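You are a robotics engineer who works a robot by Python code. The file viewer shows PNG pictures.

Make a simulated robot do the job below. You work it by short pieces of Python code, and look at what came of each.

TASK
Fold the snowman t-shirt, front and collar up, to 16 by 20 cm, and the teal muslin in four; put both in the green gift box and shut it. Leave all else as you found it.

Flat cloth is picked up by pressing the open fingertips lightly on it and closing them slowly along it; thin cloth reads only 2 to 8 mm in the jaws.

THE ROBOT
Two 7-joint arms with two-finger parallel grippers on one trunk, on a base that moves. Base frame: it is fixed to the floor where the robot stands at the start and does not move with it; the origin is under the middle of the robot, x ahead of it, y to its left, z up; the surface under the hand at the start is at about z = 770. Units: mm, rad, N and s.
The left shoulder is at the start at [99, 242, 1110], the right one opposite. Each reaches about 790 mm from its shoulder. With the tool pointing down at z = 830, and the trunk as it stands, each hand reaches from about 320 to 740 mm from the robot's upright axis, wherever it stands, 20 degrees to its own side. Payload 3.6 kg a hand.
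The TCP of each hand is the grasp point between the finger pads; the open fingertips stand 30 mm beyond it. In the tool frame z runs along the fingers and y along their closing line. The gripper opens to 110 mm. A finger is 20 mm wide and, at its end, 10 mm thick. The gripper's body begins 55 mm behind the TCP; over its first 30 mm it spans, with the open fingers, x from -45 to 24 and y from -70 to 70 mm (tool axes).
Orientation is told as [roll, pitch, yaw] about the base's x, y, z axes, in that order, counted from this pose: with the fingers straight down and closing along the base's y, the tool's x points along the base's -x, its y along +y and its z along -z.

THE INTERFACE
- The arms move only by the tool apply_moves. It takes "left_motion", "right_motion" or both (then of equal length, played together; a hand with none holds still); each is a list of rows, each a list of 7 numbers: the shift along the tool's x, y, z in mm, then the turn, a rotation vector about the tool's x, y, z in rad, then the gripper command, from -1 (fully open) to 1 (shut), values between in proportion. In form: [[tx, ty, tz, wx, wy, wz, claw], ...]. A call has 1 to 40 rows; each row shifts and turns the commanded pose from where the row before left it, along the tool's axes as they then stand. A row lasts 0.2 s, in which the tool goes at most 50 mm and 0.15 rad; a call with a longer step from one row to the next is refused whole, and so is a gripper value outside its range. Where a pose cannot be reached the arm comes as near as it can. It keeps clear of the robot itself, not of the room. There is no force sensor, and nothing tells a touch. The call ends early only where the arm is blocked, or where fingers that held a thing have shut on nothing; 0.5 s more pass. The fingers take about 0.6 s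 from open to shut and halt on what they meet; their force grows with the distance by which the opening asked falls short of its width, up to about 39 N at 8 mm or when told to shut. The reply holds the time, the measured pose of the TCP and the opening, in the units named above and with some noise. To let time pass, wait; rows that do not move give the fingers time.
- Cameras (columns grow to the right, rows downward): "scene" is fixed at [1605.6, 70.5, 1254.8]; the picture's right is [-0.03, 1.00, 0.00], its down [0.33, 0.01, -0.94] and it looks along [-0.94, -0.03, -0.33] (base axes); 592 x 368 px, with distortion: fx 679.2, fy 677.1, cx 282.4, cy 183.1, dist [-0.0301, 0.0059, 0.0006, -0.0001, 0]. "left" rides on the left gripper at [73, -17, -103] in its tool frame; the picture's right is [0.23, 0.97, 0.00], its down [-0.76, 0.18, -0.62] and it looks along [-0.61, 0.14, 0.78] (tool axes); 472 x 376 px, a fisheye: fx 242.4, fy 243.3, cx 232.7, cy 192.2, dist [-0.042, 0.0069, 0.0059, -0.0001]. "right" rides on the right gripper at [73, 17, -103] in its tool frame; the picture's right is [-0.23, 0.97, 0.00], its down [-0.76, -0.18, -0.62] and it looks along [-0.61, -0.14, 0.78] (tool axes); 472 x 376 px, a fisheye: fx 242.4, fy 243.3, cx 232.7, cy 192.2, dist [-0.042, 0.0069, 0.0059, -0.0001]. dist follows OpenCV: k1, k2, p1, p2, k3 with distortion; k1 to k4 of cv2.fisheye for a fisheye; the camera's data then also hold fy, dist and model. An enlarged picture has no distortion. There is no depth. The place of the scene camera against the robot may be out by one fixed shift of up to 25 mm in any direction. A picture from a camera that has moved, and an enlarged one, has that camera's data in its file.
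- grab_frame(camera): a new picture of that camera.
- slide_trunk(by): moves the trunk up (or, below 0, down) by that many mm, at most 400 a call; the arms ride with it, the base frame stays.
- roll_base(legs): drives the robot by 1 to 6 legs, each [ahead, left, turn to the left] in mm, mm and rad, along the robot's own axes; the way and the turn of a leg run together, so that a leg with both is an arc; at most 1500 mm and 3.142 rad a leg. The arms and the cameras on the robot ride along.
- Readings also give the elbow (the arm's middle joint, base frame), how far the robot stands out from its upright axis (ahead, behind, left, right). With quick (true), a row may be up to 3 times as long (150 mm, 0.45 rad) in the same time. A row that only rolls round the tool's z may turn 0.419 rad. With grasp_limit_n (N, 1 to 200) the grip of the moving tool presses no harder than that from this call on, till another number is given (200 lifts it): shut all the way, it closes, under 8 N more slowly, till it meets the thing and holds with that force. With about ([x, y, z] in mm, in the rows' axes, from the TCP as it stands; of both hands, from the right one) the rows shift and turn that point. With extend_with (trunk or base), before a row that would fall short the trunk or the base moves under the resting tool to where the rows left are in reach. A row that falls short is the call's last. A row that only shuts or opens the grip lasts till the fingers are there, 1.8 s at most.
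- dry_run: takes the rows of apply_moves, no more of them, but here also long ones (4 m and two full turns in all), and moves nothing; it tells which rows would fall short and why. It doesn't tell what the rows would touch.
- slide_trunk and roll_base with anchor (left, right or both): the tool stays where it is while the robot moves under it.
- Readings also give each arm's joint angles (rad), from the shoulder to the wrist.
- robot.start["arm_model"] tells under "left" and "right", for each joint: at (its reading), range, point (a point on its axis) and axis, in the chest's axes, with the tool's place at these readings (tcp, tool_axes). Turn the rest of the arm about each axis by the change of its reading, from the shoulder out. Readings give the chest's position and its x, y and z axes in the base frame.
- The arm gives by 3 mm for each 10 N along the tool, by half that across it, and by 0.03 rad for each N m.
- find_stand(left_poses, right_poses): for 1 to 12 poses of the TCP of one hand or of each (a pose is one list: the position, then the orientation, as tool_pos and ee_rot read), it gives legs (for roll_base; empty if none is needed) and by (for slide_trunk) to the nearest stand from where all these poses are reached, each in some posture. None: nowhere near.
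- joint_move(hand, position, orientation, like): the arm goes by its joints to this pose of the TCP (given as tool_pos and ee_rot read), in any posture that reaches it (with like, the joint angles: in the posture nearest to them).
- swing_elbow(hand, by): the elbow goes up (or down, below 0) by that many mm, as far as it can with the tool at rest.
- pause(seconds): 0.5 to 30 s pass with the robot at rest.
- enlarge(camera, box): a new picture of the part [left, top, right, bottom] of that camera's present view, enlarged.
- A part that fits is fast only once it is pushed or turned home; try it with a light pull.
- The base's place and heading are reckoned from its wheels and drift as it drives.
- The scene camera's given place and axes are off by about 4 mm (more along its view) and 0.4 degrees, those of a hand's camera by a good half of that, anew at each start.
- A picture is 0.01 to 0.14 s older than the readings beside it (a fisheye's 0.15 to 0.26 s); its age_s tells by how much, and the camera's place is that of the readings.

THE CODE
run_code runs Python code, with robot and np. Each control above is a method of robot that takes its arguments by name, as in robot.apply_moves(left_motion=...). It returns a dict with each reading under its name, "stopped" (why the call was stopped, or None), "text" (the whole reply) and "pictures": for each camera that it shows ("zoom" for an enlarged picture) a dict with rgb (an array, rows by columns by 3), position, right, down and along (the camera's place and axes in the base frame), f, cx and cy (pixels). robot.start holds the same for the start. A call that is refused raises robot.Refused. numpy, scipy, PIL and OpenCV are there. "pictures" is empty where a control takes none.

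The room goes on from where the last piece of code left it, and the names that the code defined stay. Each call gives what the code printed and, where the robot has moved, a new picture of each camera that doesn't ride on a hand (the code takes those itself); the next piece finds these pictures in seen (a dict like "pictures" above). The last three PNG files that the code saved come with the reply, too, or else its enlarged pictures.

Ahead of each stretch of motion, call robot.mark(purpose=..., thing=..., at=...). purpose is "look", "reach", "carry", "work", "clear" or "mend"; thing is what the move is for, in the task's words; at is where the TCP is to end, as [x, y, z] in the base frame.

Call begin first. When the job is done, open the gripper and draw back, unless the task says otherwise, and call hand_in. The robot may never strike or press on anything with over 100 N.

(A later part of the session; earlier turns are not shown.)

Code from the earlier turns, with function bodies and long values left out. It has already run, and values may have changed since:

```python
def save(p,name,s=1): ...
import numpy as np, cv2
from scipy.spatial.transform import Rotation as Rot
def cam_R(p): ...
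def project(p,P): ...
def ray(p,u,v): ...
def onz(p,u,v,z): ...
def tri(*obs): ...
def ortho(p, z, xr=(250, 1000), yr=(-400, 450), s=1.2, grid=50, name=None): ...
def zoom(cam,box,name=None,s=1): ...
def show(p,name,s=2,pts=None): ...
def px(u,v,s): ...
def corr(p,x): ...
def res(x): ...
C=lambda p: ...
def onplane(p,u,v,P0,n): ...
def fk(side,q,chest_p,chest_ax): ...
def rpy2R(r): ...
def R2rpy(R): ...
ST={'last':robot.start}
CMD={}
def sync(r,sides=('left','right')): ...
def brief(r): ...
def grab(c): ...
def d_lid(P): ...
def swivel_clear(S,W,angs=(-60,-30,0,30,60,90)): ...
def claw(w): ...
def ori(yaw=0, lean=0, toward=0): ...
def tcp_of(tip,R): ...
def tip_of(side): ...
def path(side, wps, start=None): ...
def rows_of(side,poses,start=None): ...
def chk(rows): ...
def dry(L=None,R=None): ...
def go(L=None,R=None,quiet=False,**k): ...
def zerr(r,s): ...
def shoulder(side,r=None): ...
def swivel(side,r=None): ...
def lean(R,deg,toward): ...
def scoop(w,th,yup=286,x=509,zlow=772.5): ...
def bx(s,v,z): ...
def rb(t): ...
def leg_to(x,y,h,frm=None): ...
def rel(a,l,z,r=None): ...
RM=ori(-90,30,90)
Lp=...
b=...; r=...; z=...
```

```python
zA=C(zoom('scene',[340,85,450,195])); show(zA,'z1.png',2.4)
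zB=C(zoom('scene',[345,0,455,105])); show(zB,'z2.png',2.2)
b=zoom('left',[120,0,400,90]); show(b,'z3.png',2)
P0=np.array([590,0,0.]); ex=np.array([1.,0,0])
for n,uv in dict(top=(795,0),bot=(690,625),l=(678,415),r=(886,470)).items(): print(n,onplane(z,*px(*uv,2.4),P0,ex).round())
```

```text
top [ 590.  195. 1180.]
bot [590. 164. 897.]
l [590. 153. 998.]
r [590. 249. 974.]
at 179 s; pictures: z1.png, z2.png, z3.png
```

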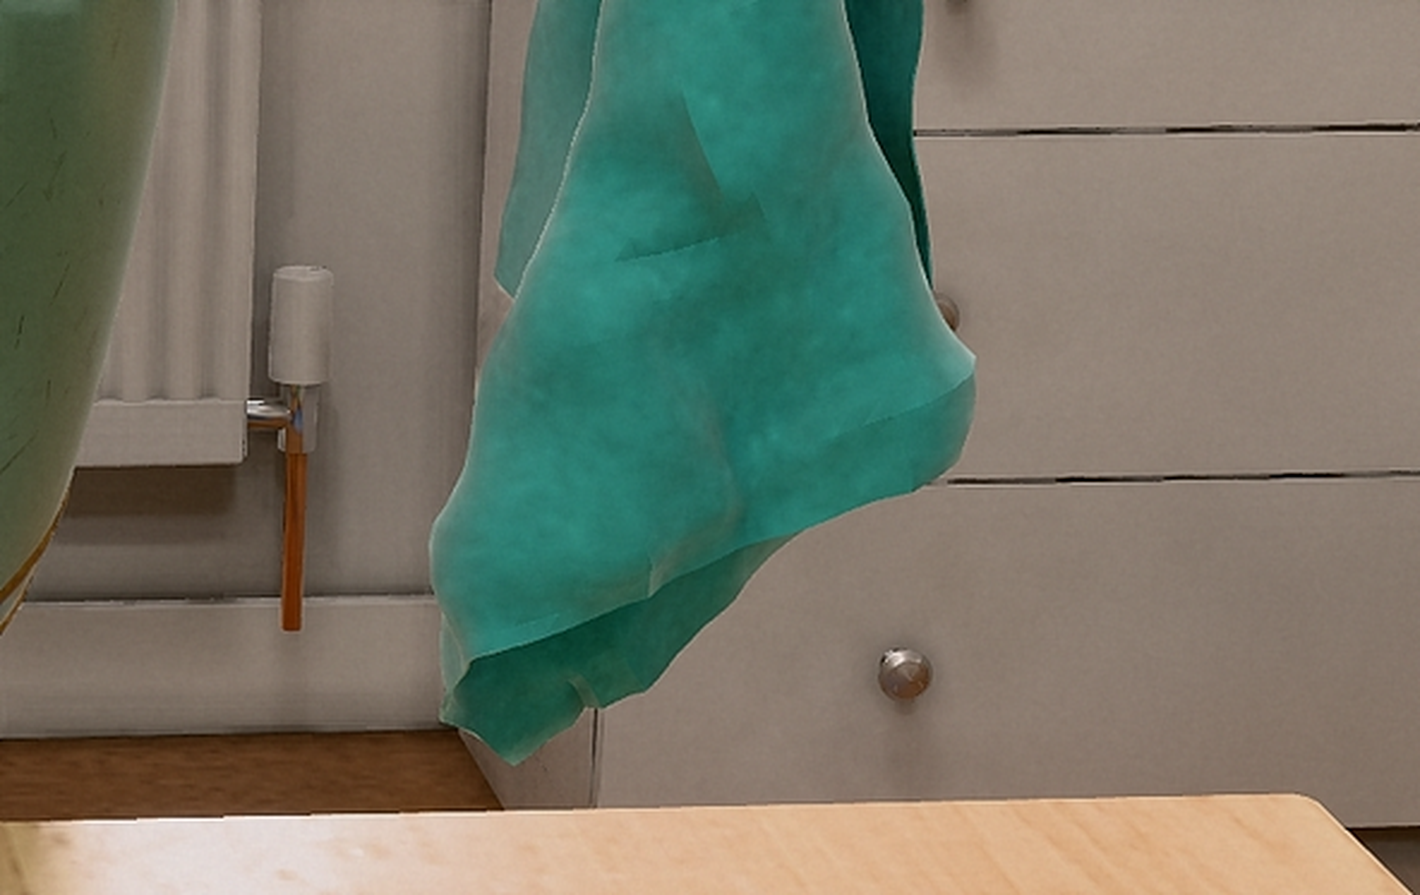

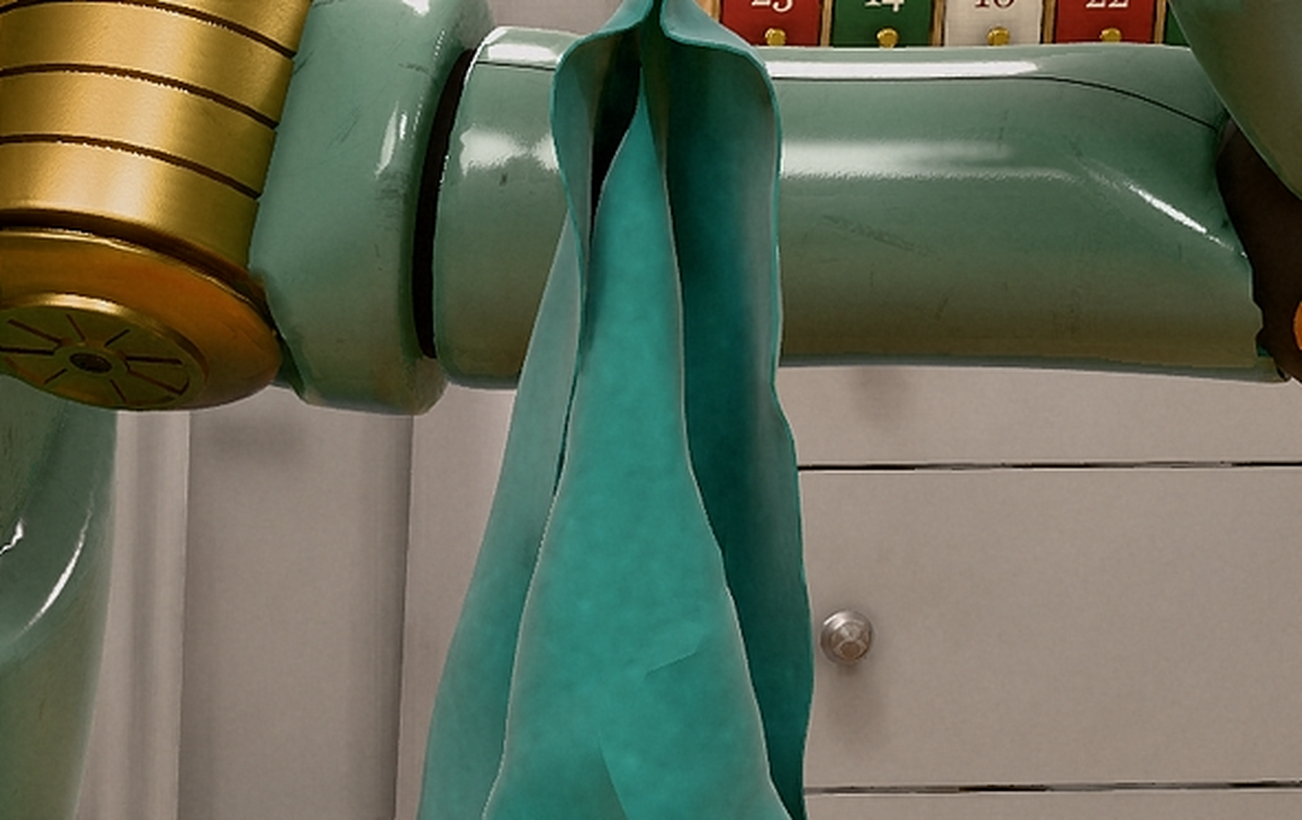

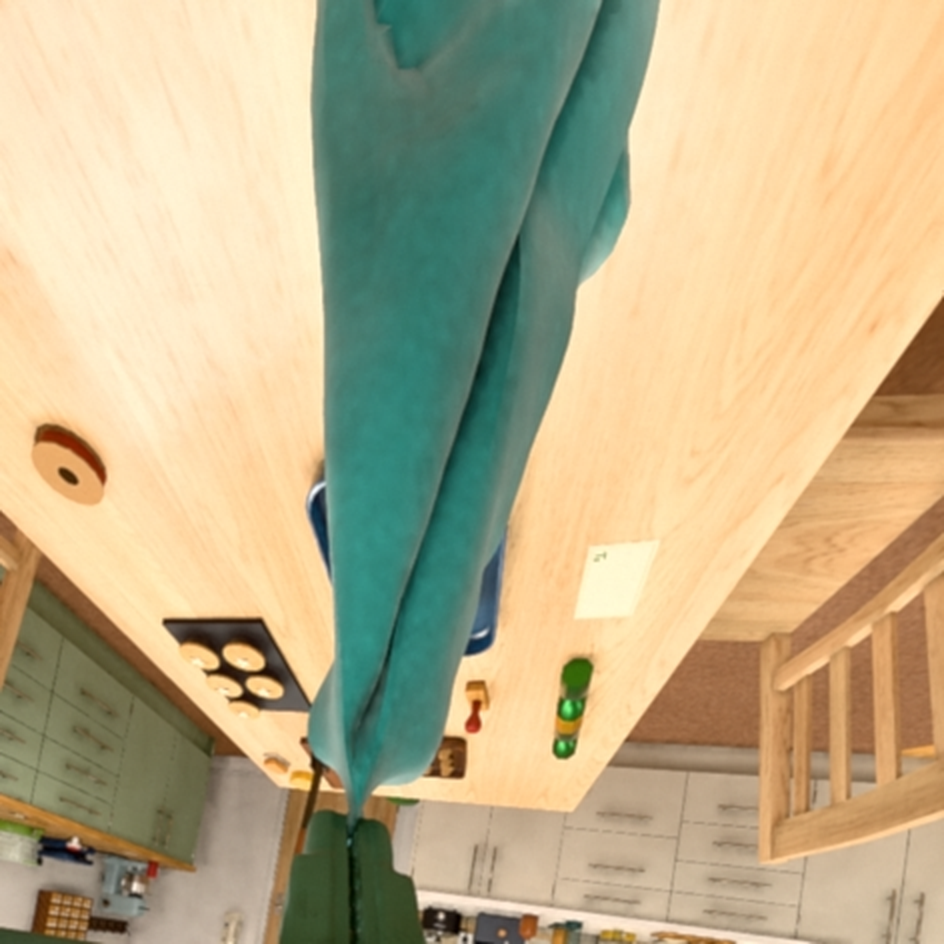

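```python
Lp=path('left',[(5,(545,265,1170),ori(-15,48,165),0),(5,(500,320,1140),ori(-15,45,165),0)])
if dry(Lp):
    robot.mark(purpose='carry',thing='teal muslin',at=list(Lp[-1][0].round()))
    r=go(Lp,quiet=True)
    l1=leg_to(-40,230,-0.42); l2=leg_to(-60,370,-0.1,frm=(-40,230,-0.42))
    r=robot.roll_base(legs=[l1,l2],anchor='left'); brief(r); 
    Lkeep=CMD['left']; sync(r); print(swivel('right'),swivel('left'))
    zA=C(zoom('scene',[390,20,540,220])); show(zA,'z1.png',2.4)
    a=grab('right'); show(a,'z2.png',2)
```

```text
L (np.float64(17.0), np.float64(0.01), 10)
every row is in reach
t 191.9 stopped None base [-56.1, 370.5, -0.097] chest [38.2, 380.7, 1117.8]
  left [479.2, 328.6, 1161.0] [0.002, -0.786, -0.264] open 1.9 elbow [362.1, 619.0, 1216.0] err [-0.3  3.1 -0.2]
     q [2.114, 0.239, -1.3, 1.82, 1.894, -2.114, 2.063]
  right [233.8, 7.9, 995.3] [0.007, -0.004, -2.065] open 51.3 elbow [1.8, -193.1, 1118.0] err [ 54.3 501.6   0.9]
     q [1.939, 1.62, -1.41, 2.496, -2.086, 2.162, -1.03]
(-6, 158) (-1, 491)
at 193 s; pictures: scene, z1.png, z2.png
```

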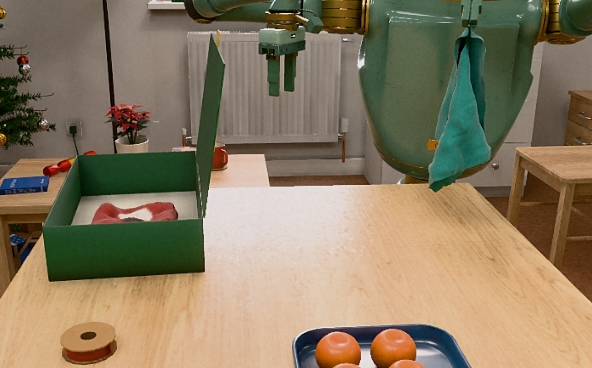

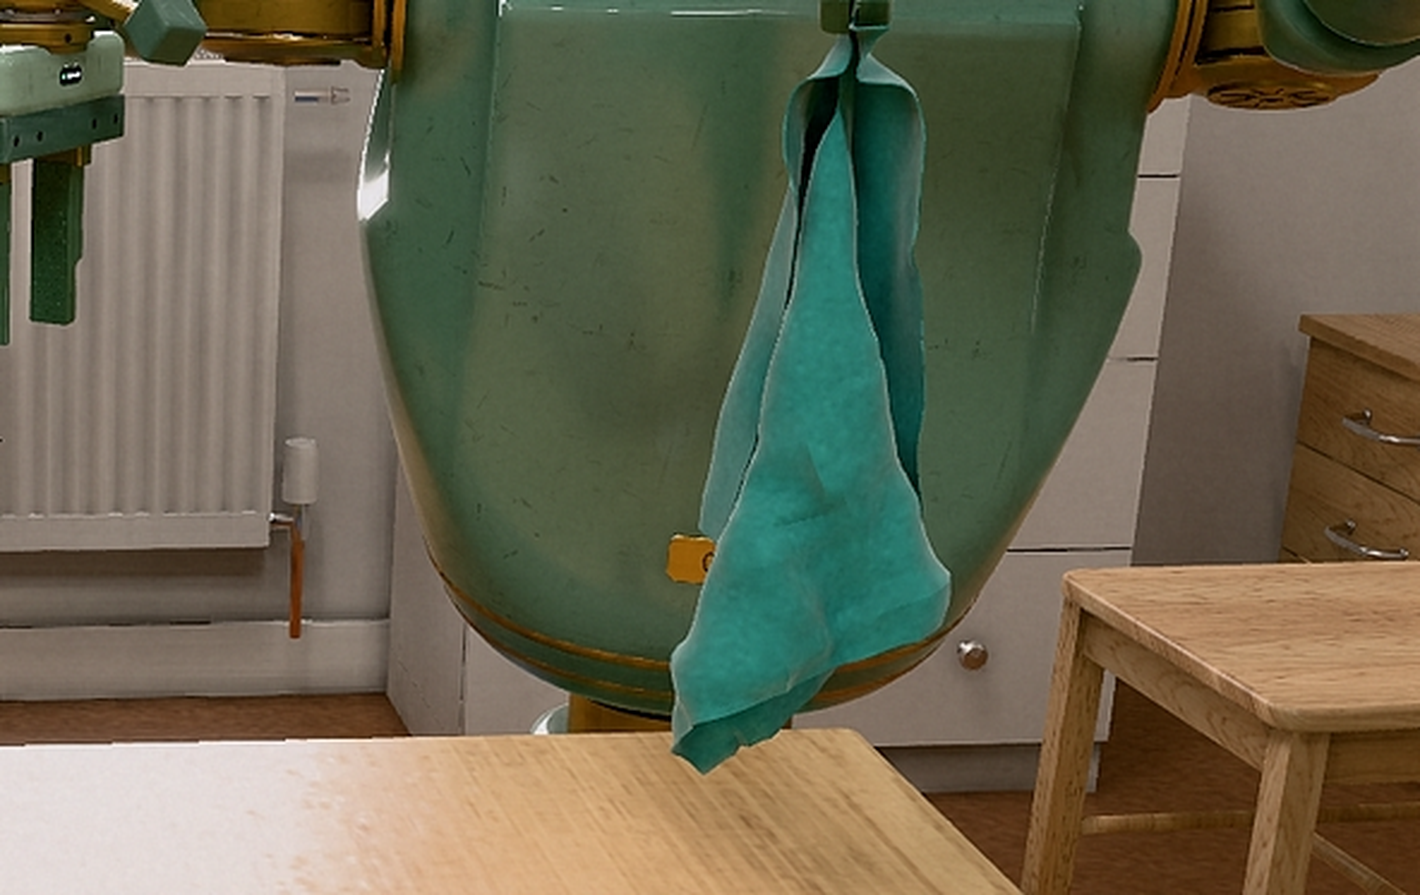

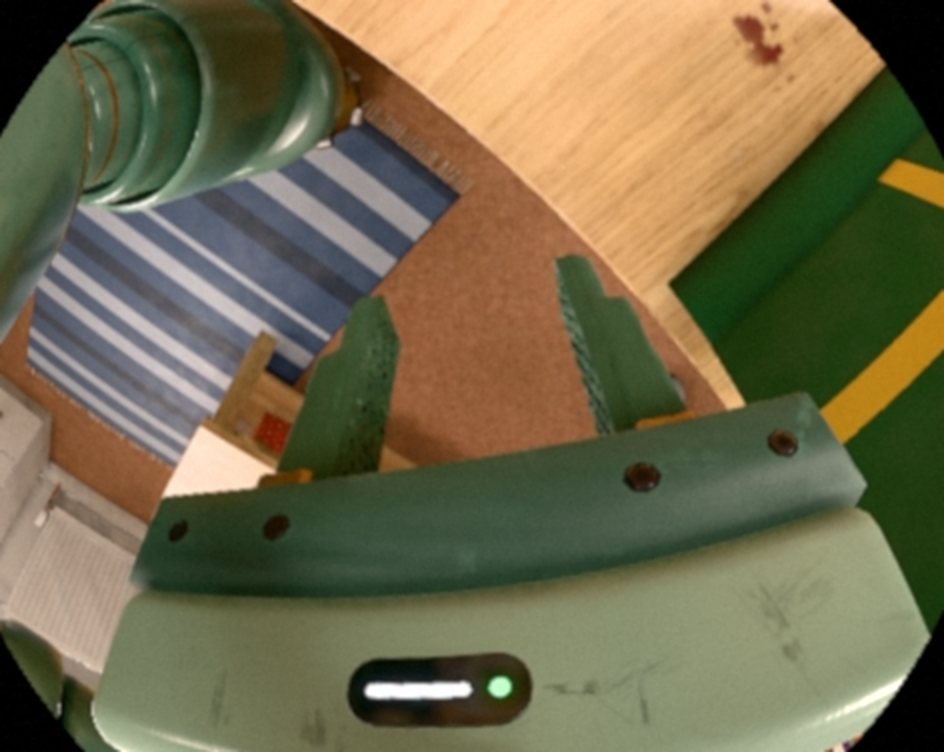

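```python
def point(az,down,roll=0):
    # fingers point toward azimuth az, 'down' deg below horizontal; camera on the upper side when roll=0
    R=ori(az-180,90-down,az-180); return R@Rot.from_euler('z',roll,degrees=True).as_matrix()
Rp=path('right',[(6,(305,95,965),point(55,62),44),(7,(395,200,962),point(48,28),40)])
print([swivel_clear(shoulder('right'),p-192*R[:,2],(-15,0,15)) for p,R,g in Rp[::3]])
if dry(None,Rp):
    robot.mark(purpose='reach',thing='teal muslin',at=[470,290,950])
    r=go(None,Rp); print(swivel('right'))
    a1=zoom('right',[120,20,350,230]); show(a1,'z1.png',2.2)
```

```text
[(254, [145, 157, 165]), (256, [137, 148, 156]), (254, [128, 136, 144]), (249, [126, 127, 133]), (257, [132, 122, 118])]
R (np.float64(19.1), np.float64(0.086), 13)
every row is in reach
t 196.6 stopped None base [-56.0, 370.5, -0.097] chest [38.7, 380.8, 1117.4]
  left [479.3, 329.6, 1160.8] [0.0, -0.786, -0.264] open 1.9 elbow [362.1, 619.0, 1216.0] err [ 0.1  1.  -0.2]
     q [2.115, 0.243, -1.3, 1.822, 1.897, -2.115, 2.065]
  right [377.9, 178.9, 975.6] [-0.005, 1.086, -2.311] open 39.4 elbow [71.9, -189.1, 1089.0] err [ 0.6 -1.4 -0.5]
     q [1.515, 1.389, -1.501, 2.478, -2.248, 0.473, 0.295]
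(0, 129)
at 197 s; pictures: scene, z1.png
```

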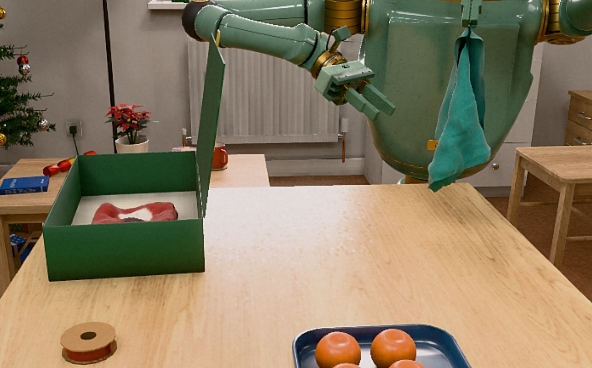

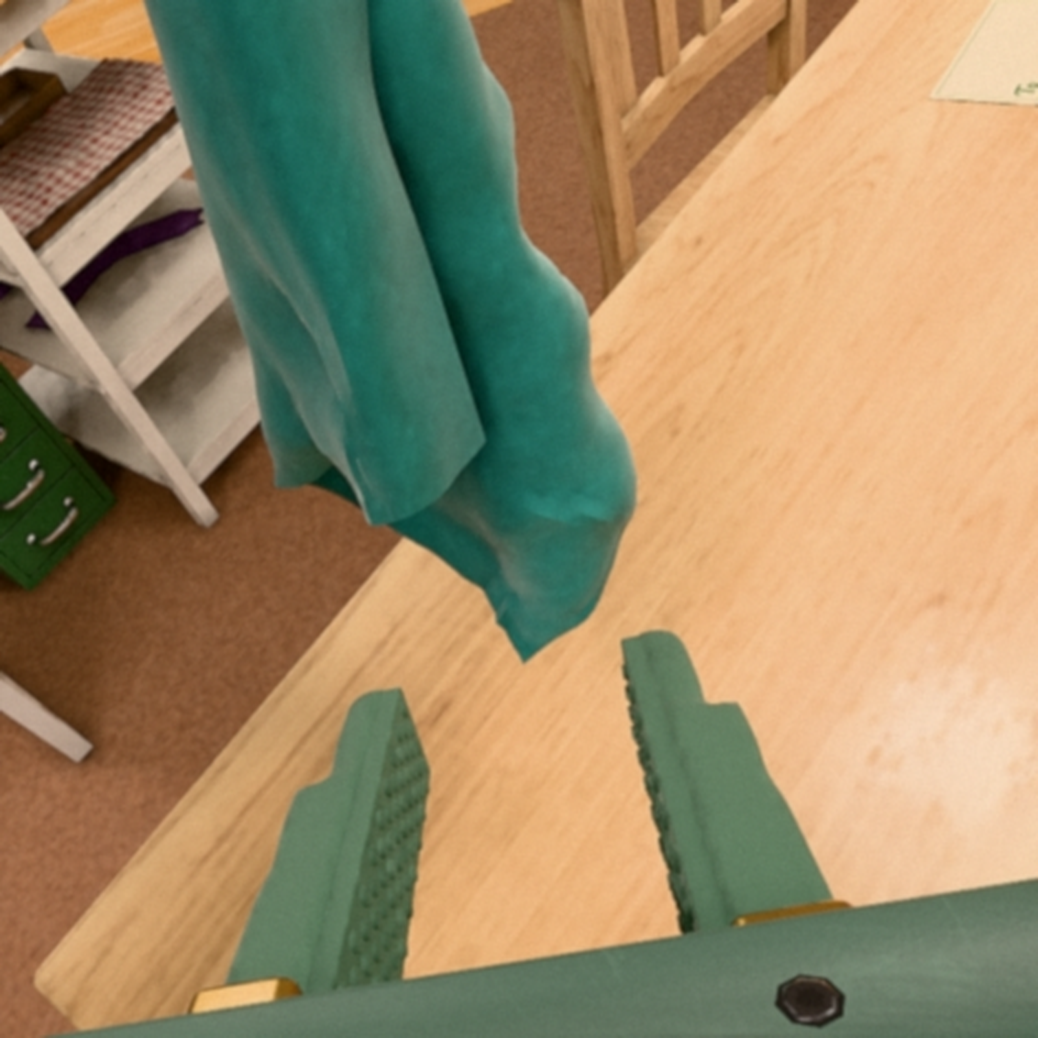

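```python
a2=zoom('right',[165,70,275,170]); show(a2,'z1.png',2)
a3=zoom('right',[110,0,300,110]); show(a3,'z2.png',1.8)
zA=C(zoom('scene',[415,90,505,195])); show(zA,'z3.png',2.2)
print(a1['position'])
```

```text
[ 352.1  124.9 1088. ]
at 197 s; pictures: z1.png, z2.png, z3.png
```

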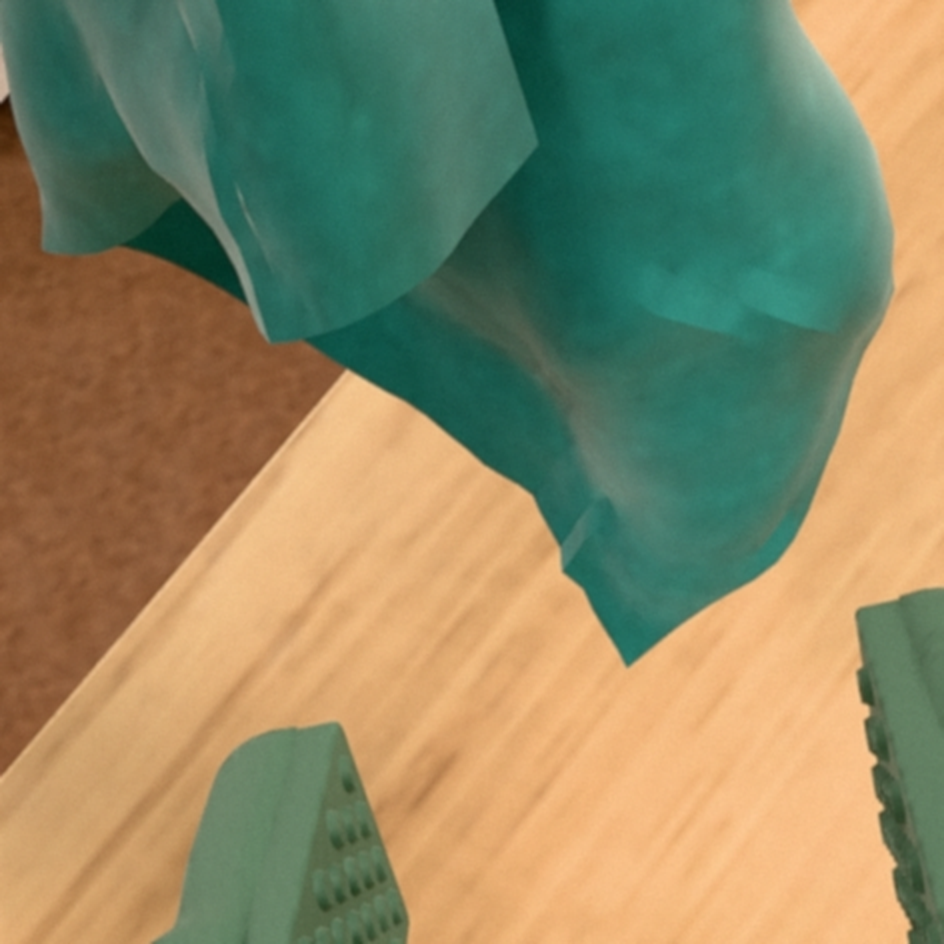

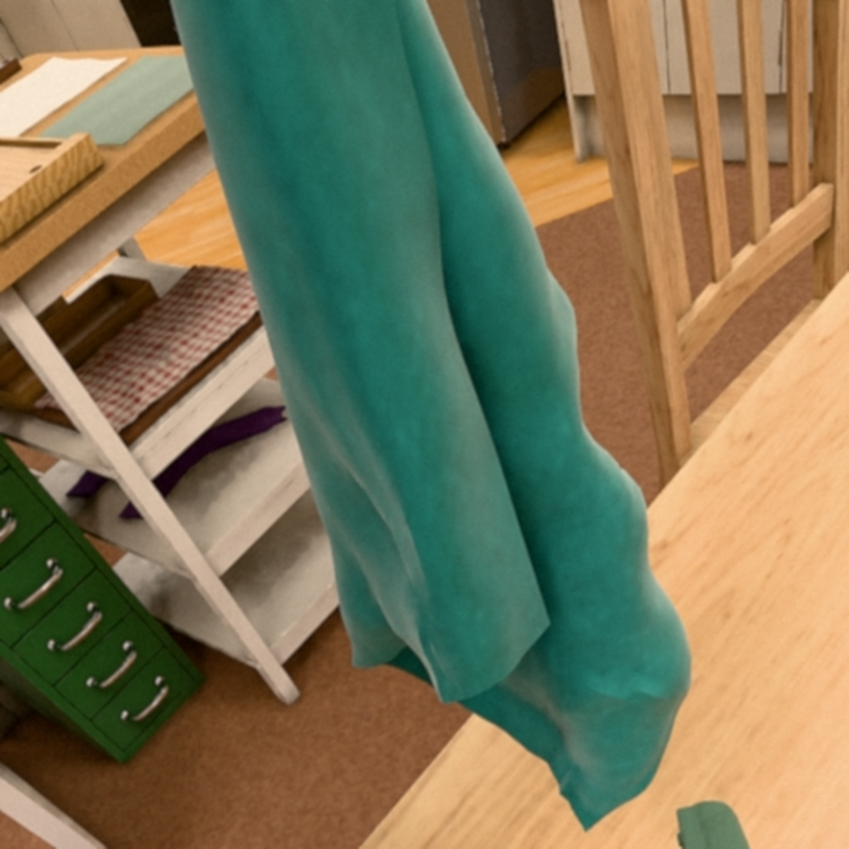

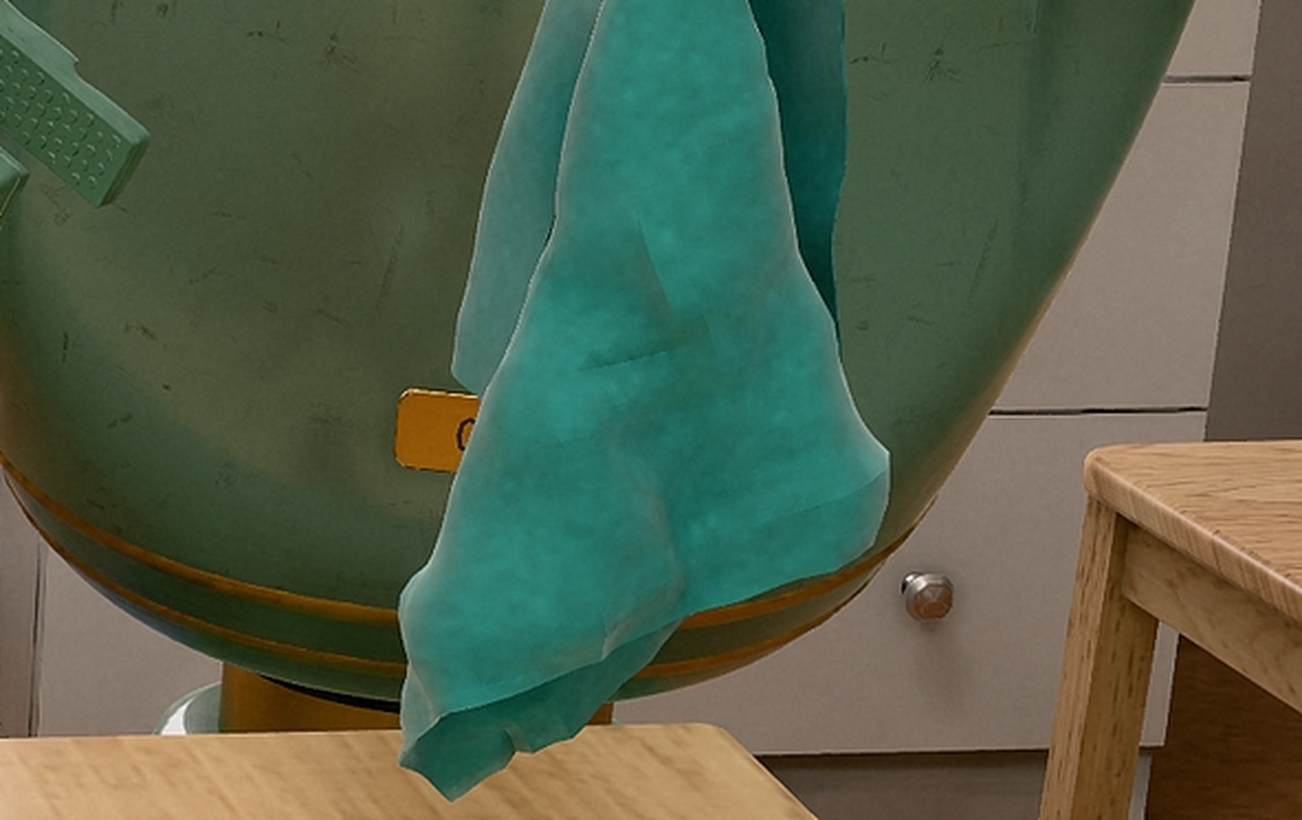

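```python
print('bottom tip',tri((a2,*px(628,665,2)),(zA,*px(452,800,2.2))))
print('flap end',tri((a2,*px(537,143,2)),(zA,*px(480,396,2.2))),tri((a2,*px(272,342,2)),(zA,*px(455,375,2.2))))
for n,uv in dict(f1=(148,140),).items(): print(n,onplane(zA,*px(*uv,2.2),np.array([380,0,0.]),ex).round(), tip_of('right'))
Lp=path('left',[(12,(490,335,1135),ori(-85,42,95),0)])
if dry(Lp):
    robot.mark(purpose='work',thing='teal muslin',at=list(Lp[-1][0].round()))
    r=go(Lp)
    a3=zoom('right',[110,0,300,180]); show(a3,'z2.png',2)
    zA=C(zoom('scene',[410,20,540,205])); show(zA,'z3.png',2.6)
```

```text
bottom tip (array([463.2, 290.2, 831.5]), array([5., 5.]))
flap end (array([472.9, 288.1, 931.1]), array([4., 4.])) (array([432.1, 293.2, 927.6]), array([0.3, 0.2]))
f1 [380. 226. 970.] [395. 200. 962.]
L (np.float64(3.0), np.float64(0.102), 12)
every row is in reach
t 200.1 stopped None base [-56.0, 370.5, -0.097] chest [38.6, 380.9, 1117.9]
  left [488.0, 353.9, 1156.4] [0.0, -0.733, -1.482] open 1.9 elbow [374.7, 657.9, 1110.0] err [-0.3 -1.1 -0.9]
     q [1.721, 0.349, -0.81, 1.604, 2.251, -1.948, 0.494]
  right [378.0, 178.8, 975.6] [-0.006, 1.084, -2.311] open 39.4 elbow [72.0, -189.0, 1090.2] err [ 0.7 -1.5 -0.5]
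     q [1.513, 1.389, -1.503, 2.477, -2.25, 0.473, 0.295]
at 201 s; pictures: scene, z2.png, z3.png
```

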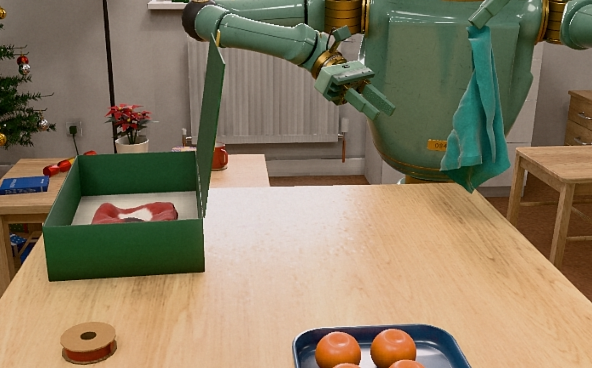

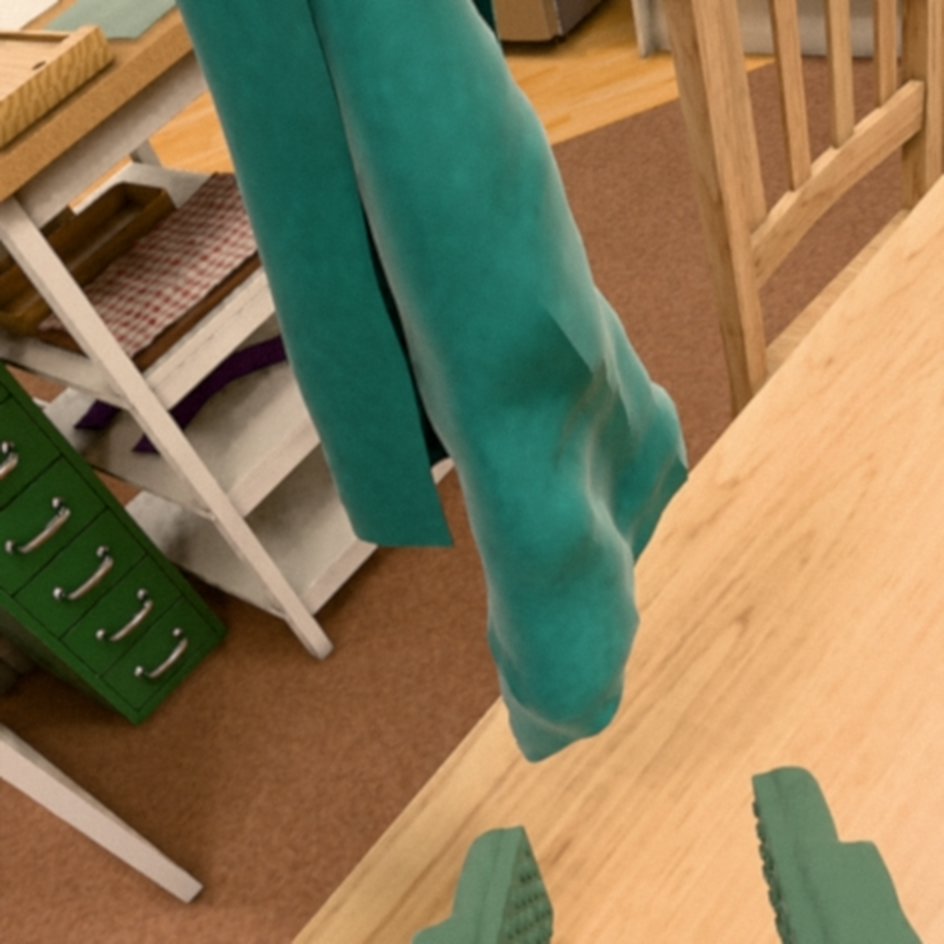

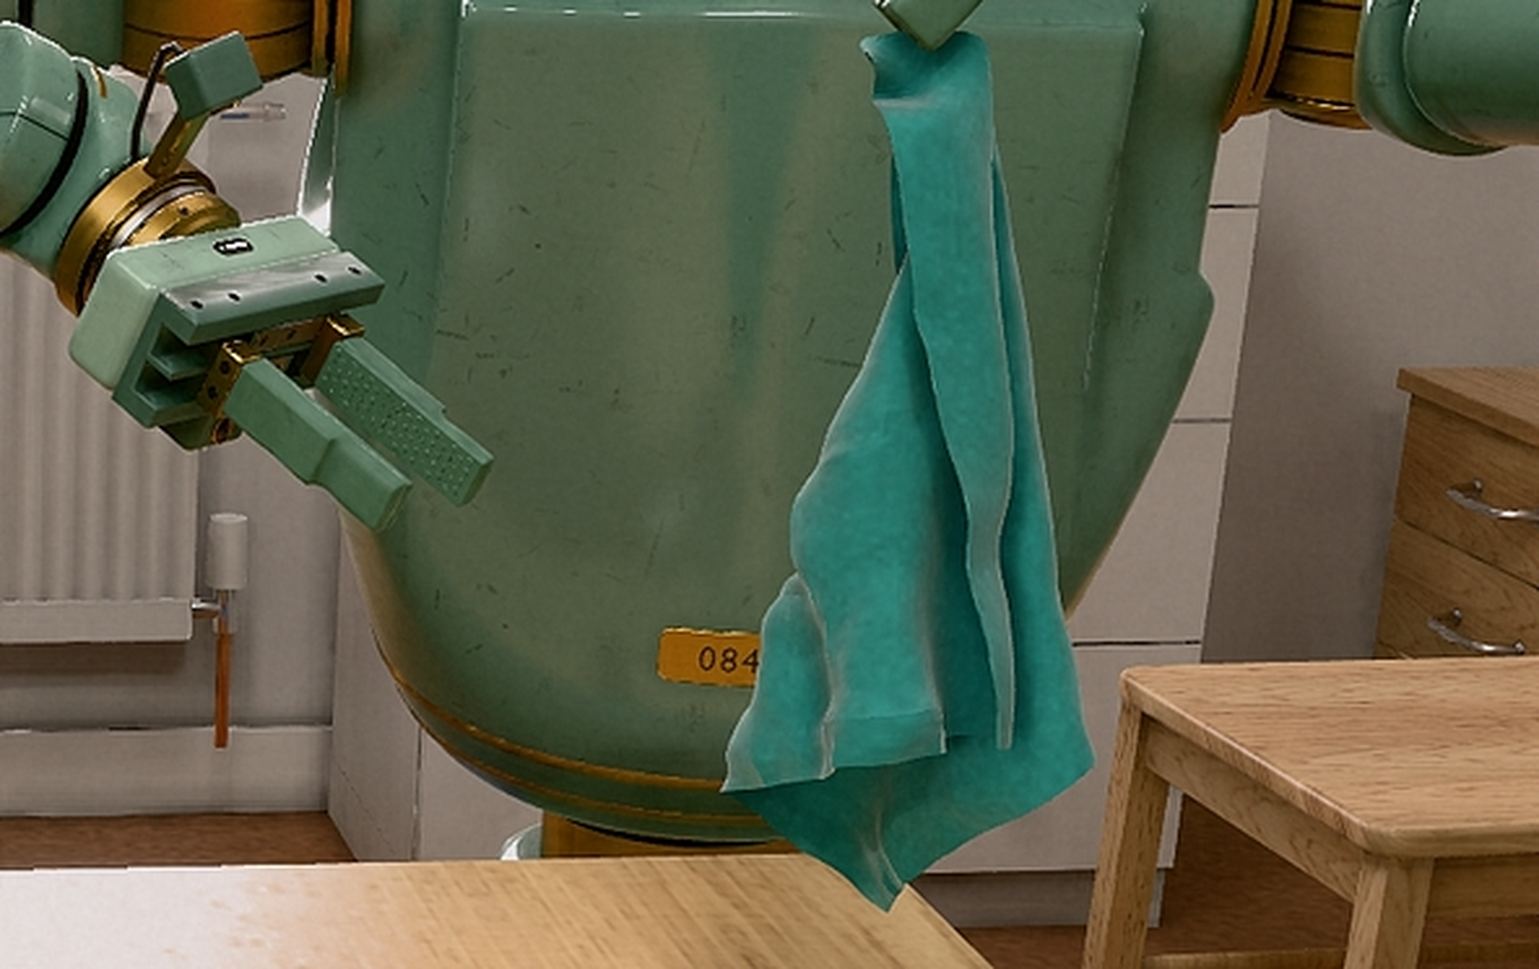

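```python
def fpts(side,r=None):
    r=r or ST['last']; p=np.array(r[side+'_tool_pos']); R=rpy2R(r[side+'_ee_rot']); w=r[side+'_opening']
    return {(sx,sy,o):p+R@np.array([sx*10,sy*(w/2+o),30]) for sx in(-1,1) for sy in(-1,1) for o in(0,10)}
show(zA,'z1.png',2.6,list(fpts('left').values())+list(fpts('right').values()))
for zz in (915,925,935): print(zz,onz(a3,*px(452,546,2),zz).round(),onz(a3,*px(358,538,2),zz).round())
print('tip',tri((a3,*px(533,762,2)),(zA,*px(890,910,2.6))),tri((a3,*px(612,718,2)),(zA,*px(724,790,2.6))),tri((a3,*px(635,555,2)),(zA,*px(830,778,2.6))),tri((a3,*px(688,470,2)),(zA,*px(943,752,2.6))))
print('backfold',tri((a3,*px(358,538,2)),(zA,*px(1092,765,2.6))))
```

```text
915 [465. 355. 915.] [451. 390. 915.]
925 [459. 341. 925.] [446. 375. 925.]
935 [452. 328. 935.] [440. 359. 935.]
tip (array([453.9, 356.2, 824.2]), array([9.3, 9.3])) (array([463.5, 297.1, 873.6]), array([4.2, 4.2])) (array([510.6, 321.9, 893.7]), array([3.8, 3.8])) (array([548.7, 338.4, 906. ]), array([16.6, 16.6]))
backfold (array([464.9, 424.3, 889.8]), array([2.3, 2.3]))
at 201 s; pictures: z1.png
```

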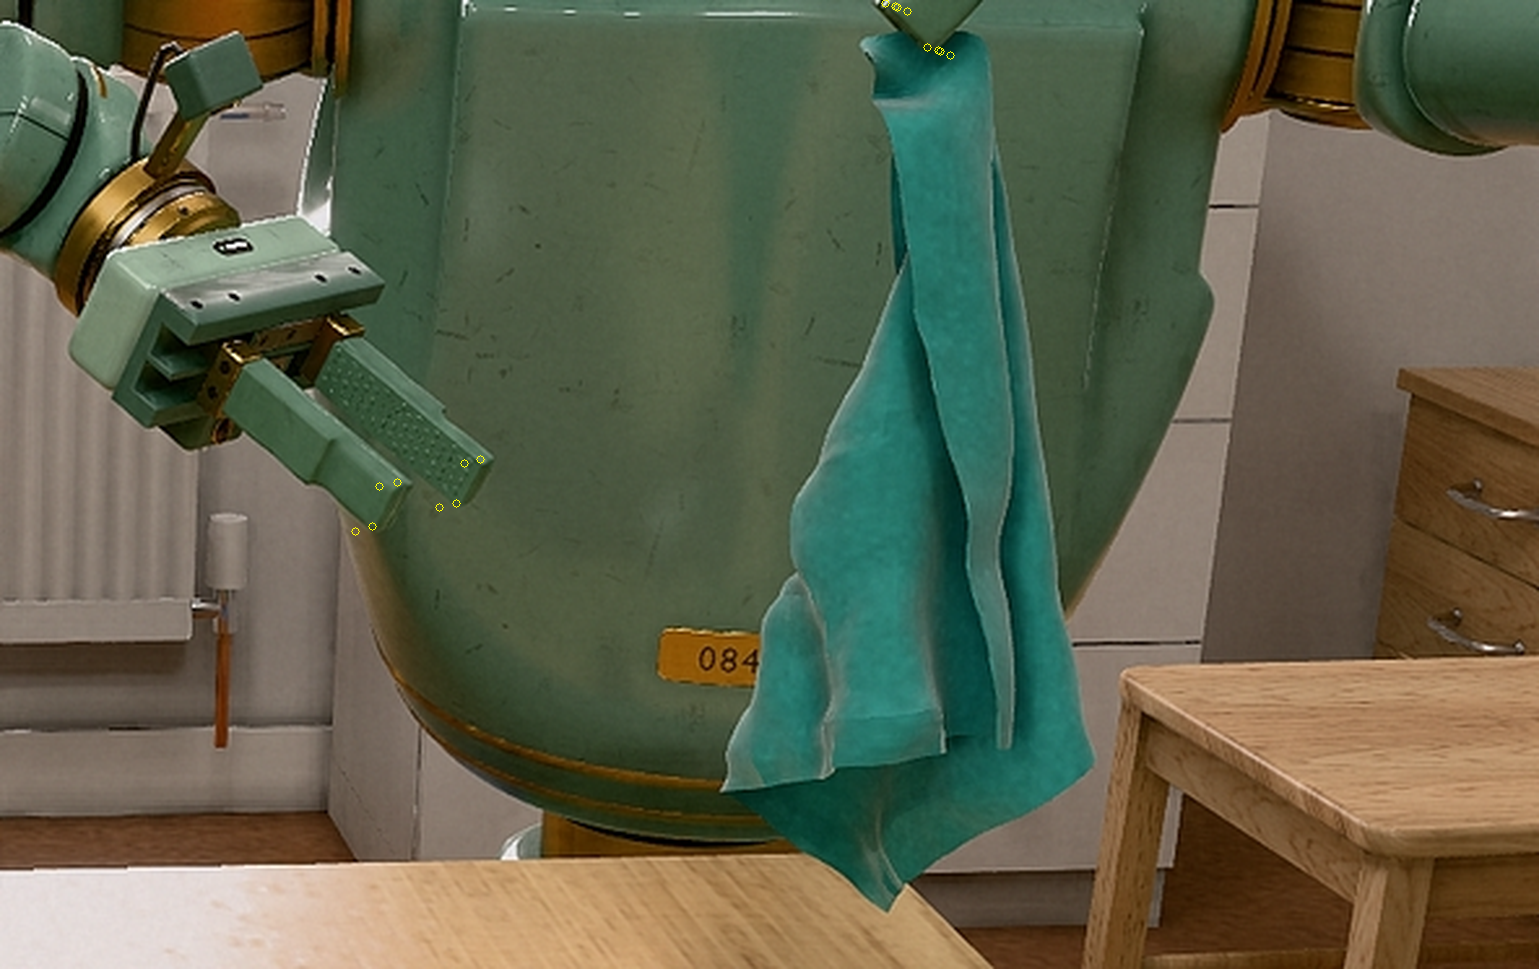

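```python
Lp=path('left',[(8,(470,345,1120),ori(-135,20,45),0),(8,(455,350,1108),ori(-190),0)])
Rp=path('right',[(8,(405,195,935),point(62,20),34),(8,(420,205,905),point(75,10),30)])
print([swivel_clear(shoulder('right'),p-192*R[:,2],(-15,0,15)) for p,R,g in Rp[::5]])
if dry(Lp,Rp):
    robot.mark(purpose='reach',thing='teal muslin',at=[435,280,900])
    r=go(Lp,Rp); print(swivel('right'))
    a3=zoom('right',[130,10,330,210]); show(a3,'z2.png',2)
    zA=C(zoom('scene',[400,30,530,215])); show(zA,'z3.png',2.6)
```

```text
[(264, [130, 120, 114]), (305, [113, 102, 93]), (352, [95, 83, 74]), (403, [85, 71, 59])]
L (np.float64(3.2), np.float64(0.127), 16)
R (np.float64(5.7), np.float64(0.036), 16)
left hand would fall short: row 8, 10 (row 8: joint 5 at its end (1 is at the shoulder); short by 3.0 mm and 0.105 rad; another posture of the arm reaches the last pose; with extend_with the robot looks for a place from which the rows are in reach)
at 201 s; pictures: scene
```

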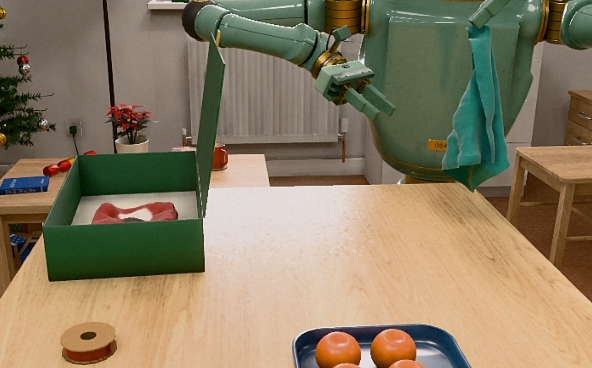

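```python
Rp=path('right',[(8,(410,235,935),point(60,20),34),(8,(418,272,905),point(72,10),30)])
print([swivel_clear(shoulder('right'),p-192*R[:,2],(-15,0,15)) for p,R,g in Rp[::5]])
for l1,l2 in [((22,100),(0,0)),((25,110),(8,140)),((28,115),(15,140))]:
    Lp=path('left',[(8,(470,368,1118),ori(-137,*l1),0),(8,(455,400,1106),ori(-192,*l2),0)])
    if dry(Lp,Rp):
        print(l1,l2)
        robot.mark(purpose='reach',thing='teal muslin',at=[440,330,900])
        r=go(Lp,Rp); print(swivel('right'))
        a3=zoom('right',[130,10,330,210]); show(a3,'z2.png',2)
        zA=C(zoom('scene',[430,30,560,215])); show(zA,'z3.png',2.6)
        break
```

```text
[(263, [131, 120, 113]), (296, [122, 107, 95]), (334, [116, 97, 82]), (375, [112, 91, 72])]
L (np.float64(4.3), np.float64(0.129), 16)
R (np.float64(6.5), np.float64(0.034), 16)
every row is in reach
(22, 100) (0, 0)
t 205.5 stopped None base [-56.0, 370.5, -0.097] chest [38.8, 381.1, 1117.3]
  left [454.7, 398.8, 1135.1] [0.0, 0.002, 2.937] open 1.9 elbow [354.9, 636.1, 1227.9] err [-0.3 -1.2 -0.9]
     q [2.171, 0.295, -1.382, 1.471, 2.843, -2.445, -1.044]
  right [409.4, 243.3, 908.7] [0.012, 1.396, -1.874] open 30.2 elbow [124.9, -141.7, 972.0] err [ 0.5 -0.6 -1.5]
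     q [0.902, 1.005, -1.073, 2.019, -0.866, 0.511, -1.545]
(-14, 112)
at 206 s; pictures: scene, z2.png, z3.png
```

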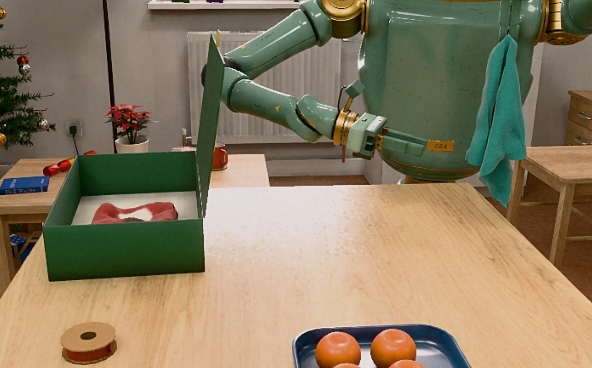

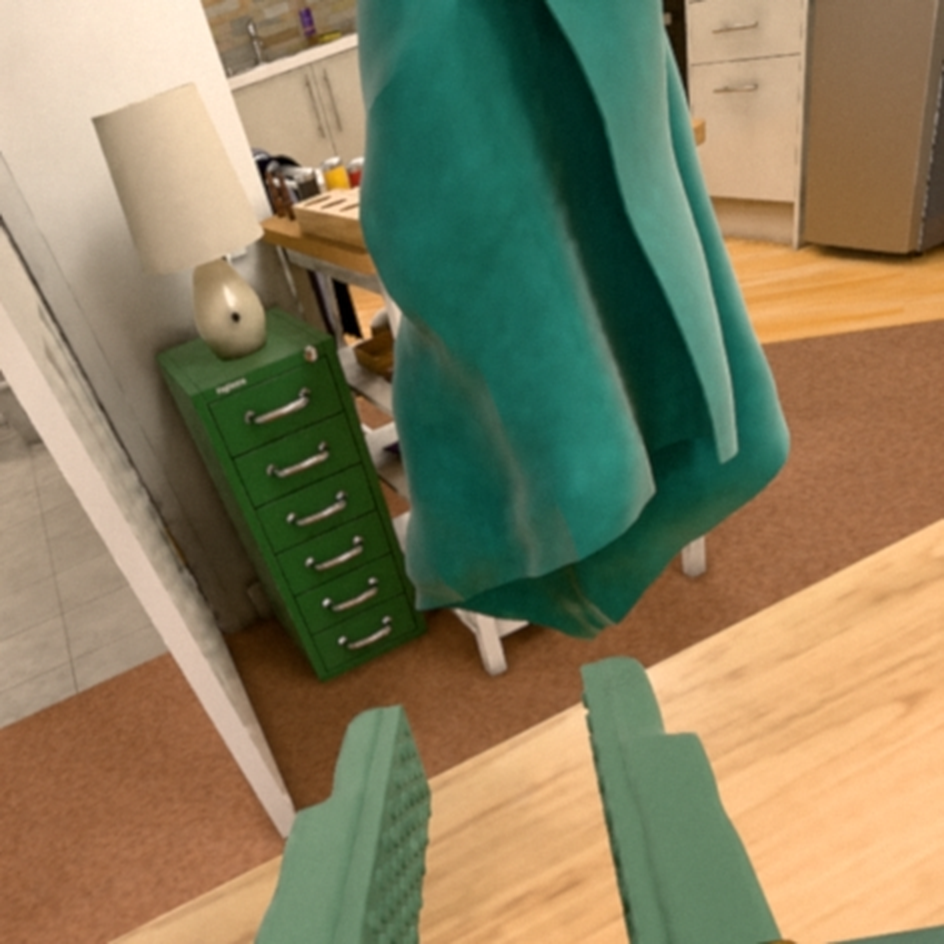

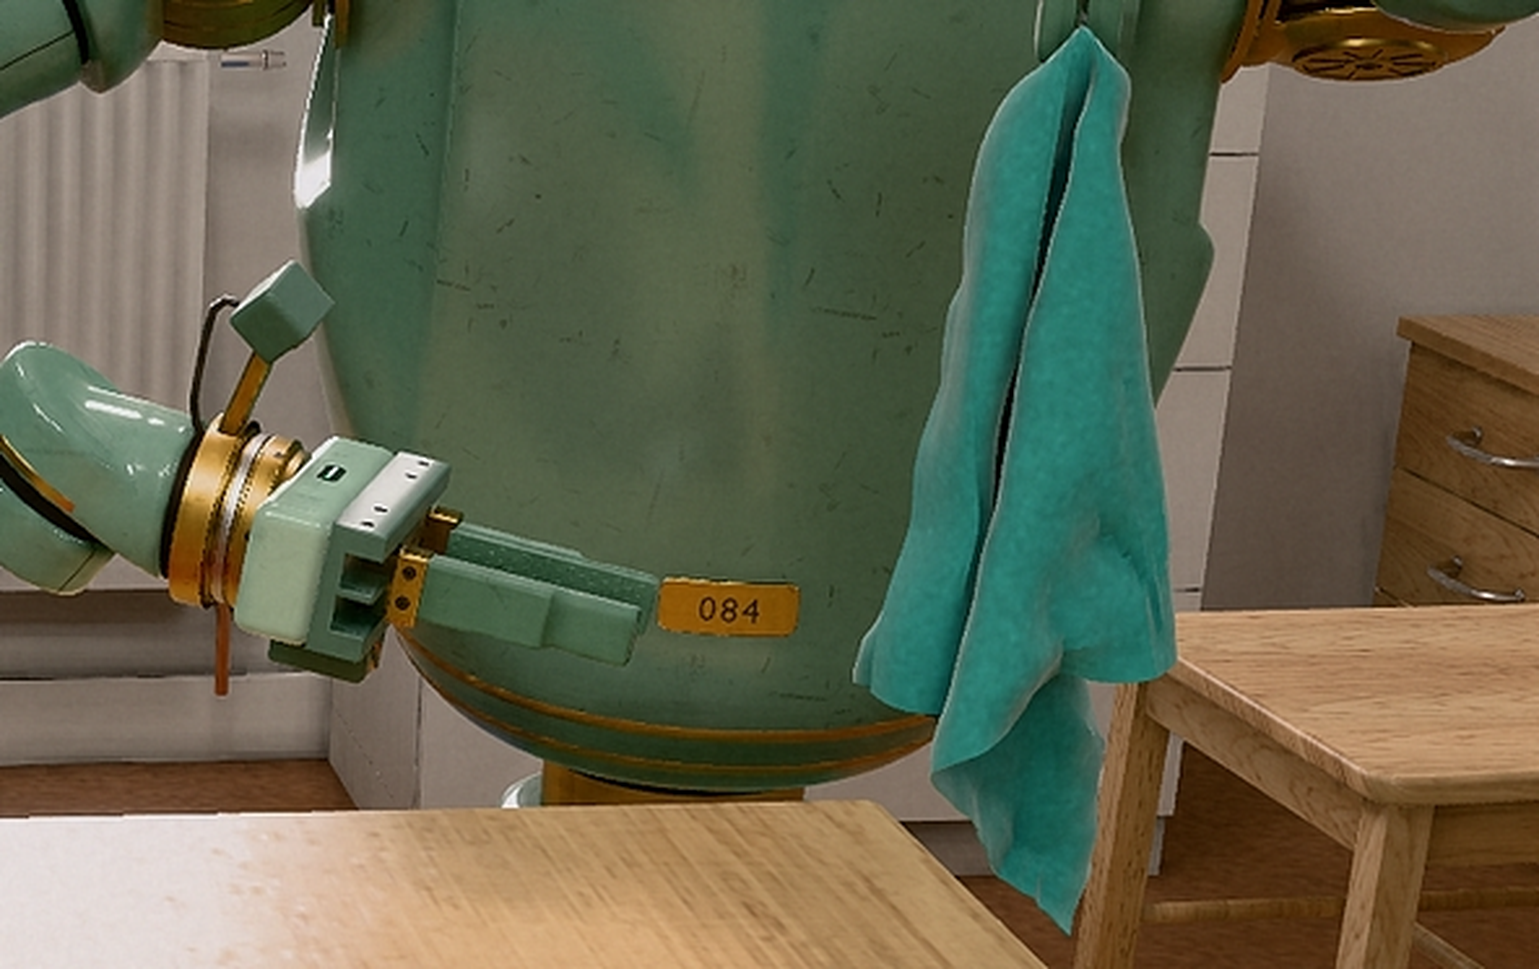

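```python
zD=C(zoom('scene',[455,125,515,180])); show(zD,'z1.png',2)
a4=zoom('right',[235,60,315,140]); show(a4,'z2.png',2)
print('corner',tri((a3,*px(722,462,2)),(zA,*px(868,683,2.6))))
print('lobe',tri((a3,*px(655,492,2)),(zA,*px(855,680,2.6))))
print('flap in',tri((a3,*px(738,452,2)),(zA,*px(900,708,2.6))),tri((a3,*px(738,452,2)),(zA,*px(880,697,2.6))))
print('backfold',tri((a3,*px(785,465,2)),(zA,*px(932,775,2.6))))
print('tip',tri((a3,*px(592,638,2)),(zA,*px(1070,933,2.6))))
show(zA,'z3.png',2,list(fpts('left').values())+list(fpts('right').values()))
```

```text
corner (array([504.3, 335.5, 906.6]), array([2.9, 2.9]))
lobe (array([487. , 336.3, 903.6]), array([1.3, 1.3]))
flap in (array([514.5, 344.5, 902. ]), array([2.3, 2.3])) (array([511.1, 338.7, 904.8]), array([2., 2.]))
backfold (array([534.8, 352.4, 887.4]), array([0.7, 0.7]))
tip (array([494.1, 414.4, 817. ]), array([2.1, 2.1]))
at 208 s; pictures: z1.png, z2.png, z3.png
```

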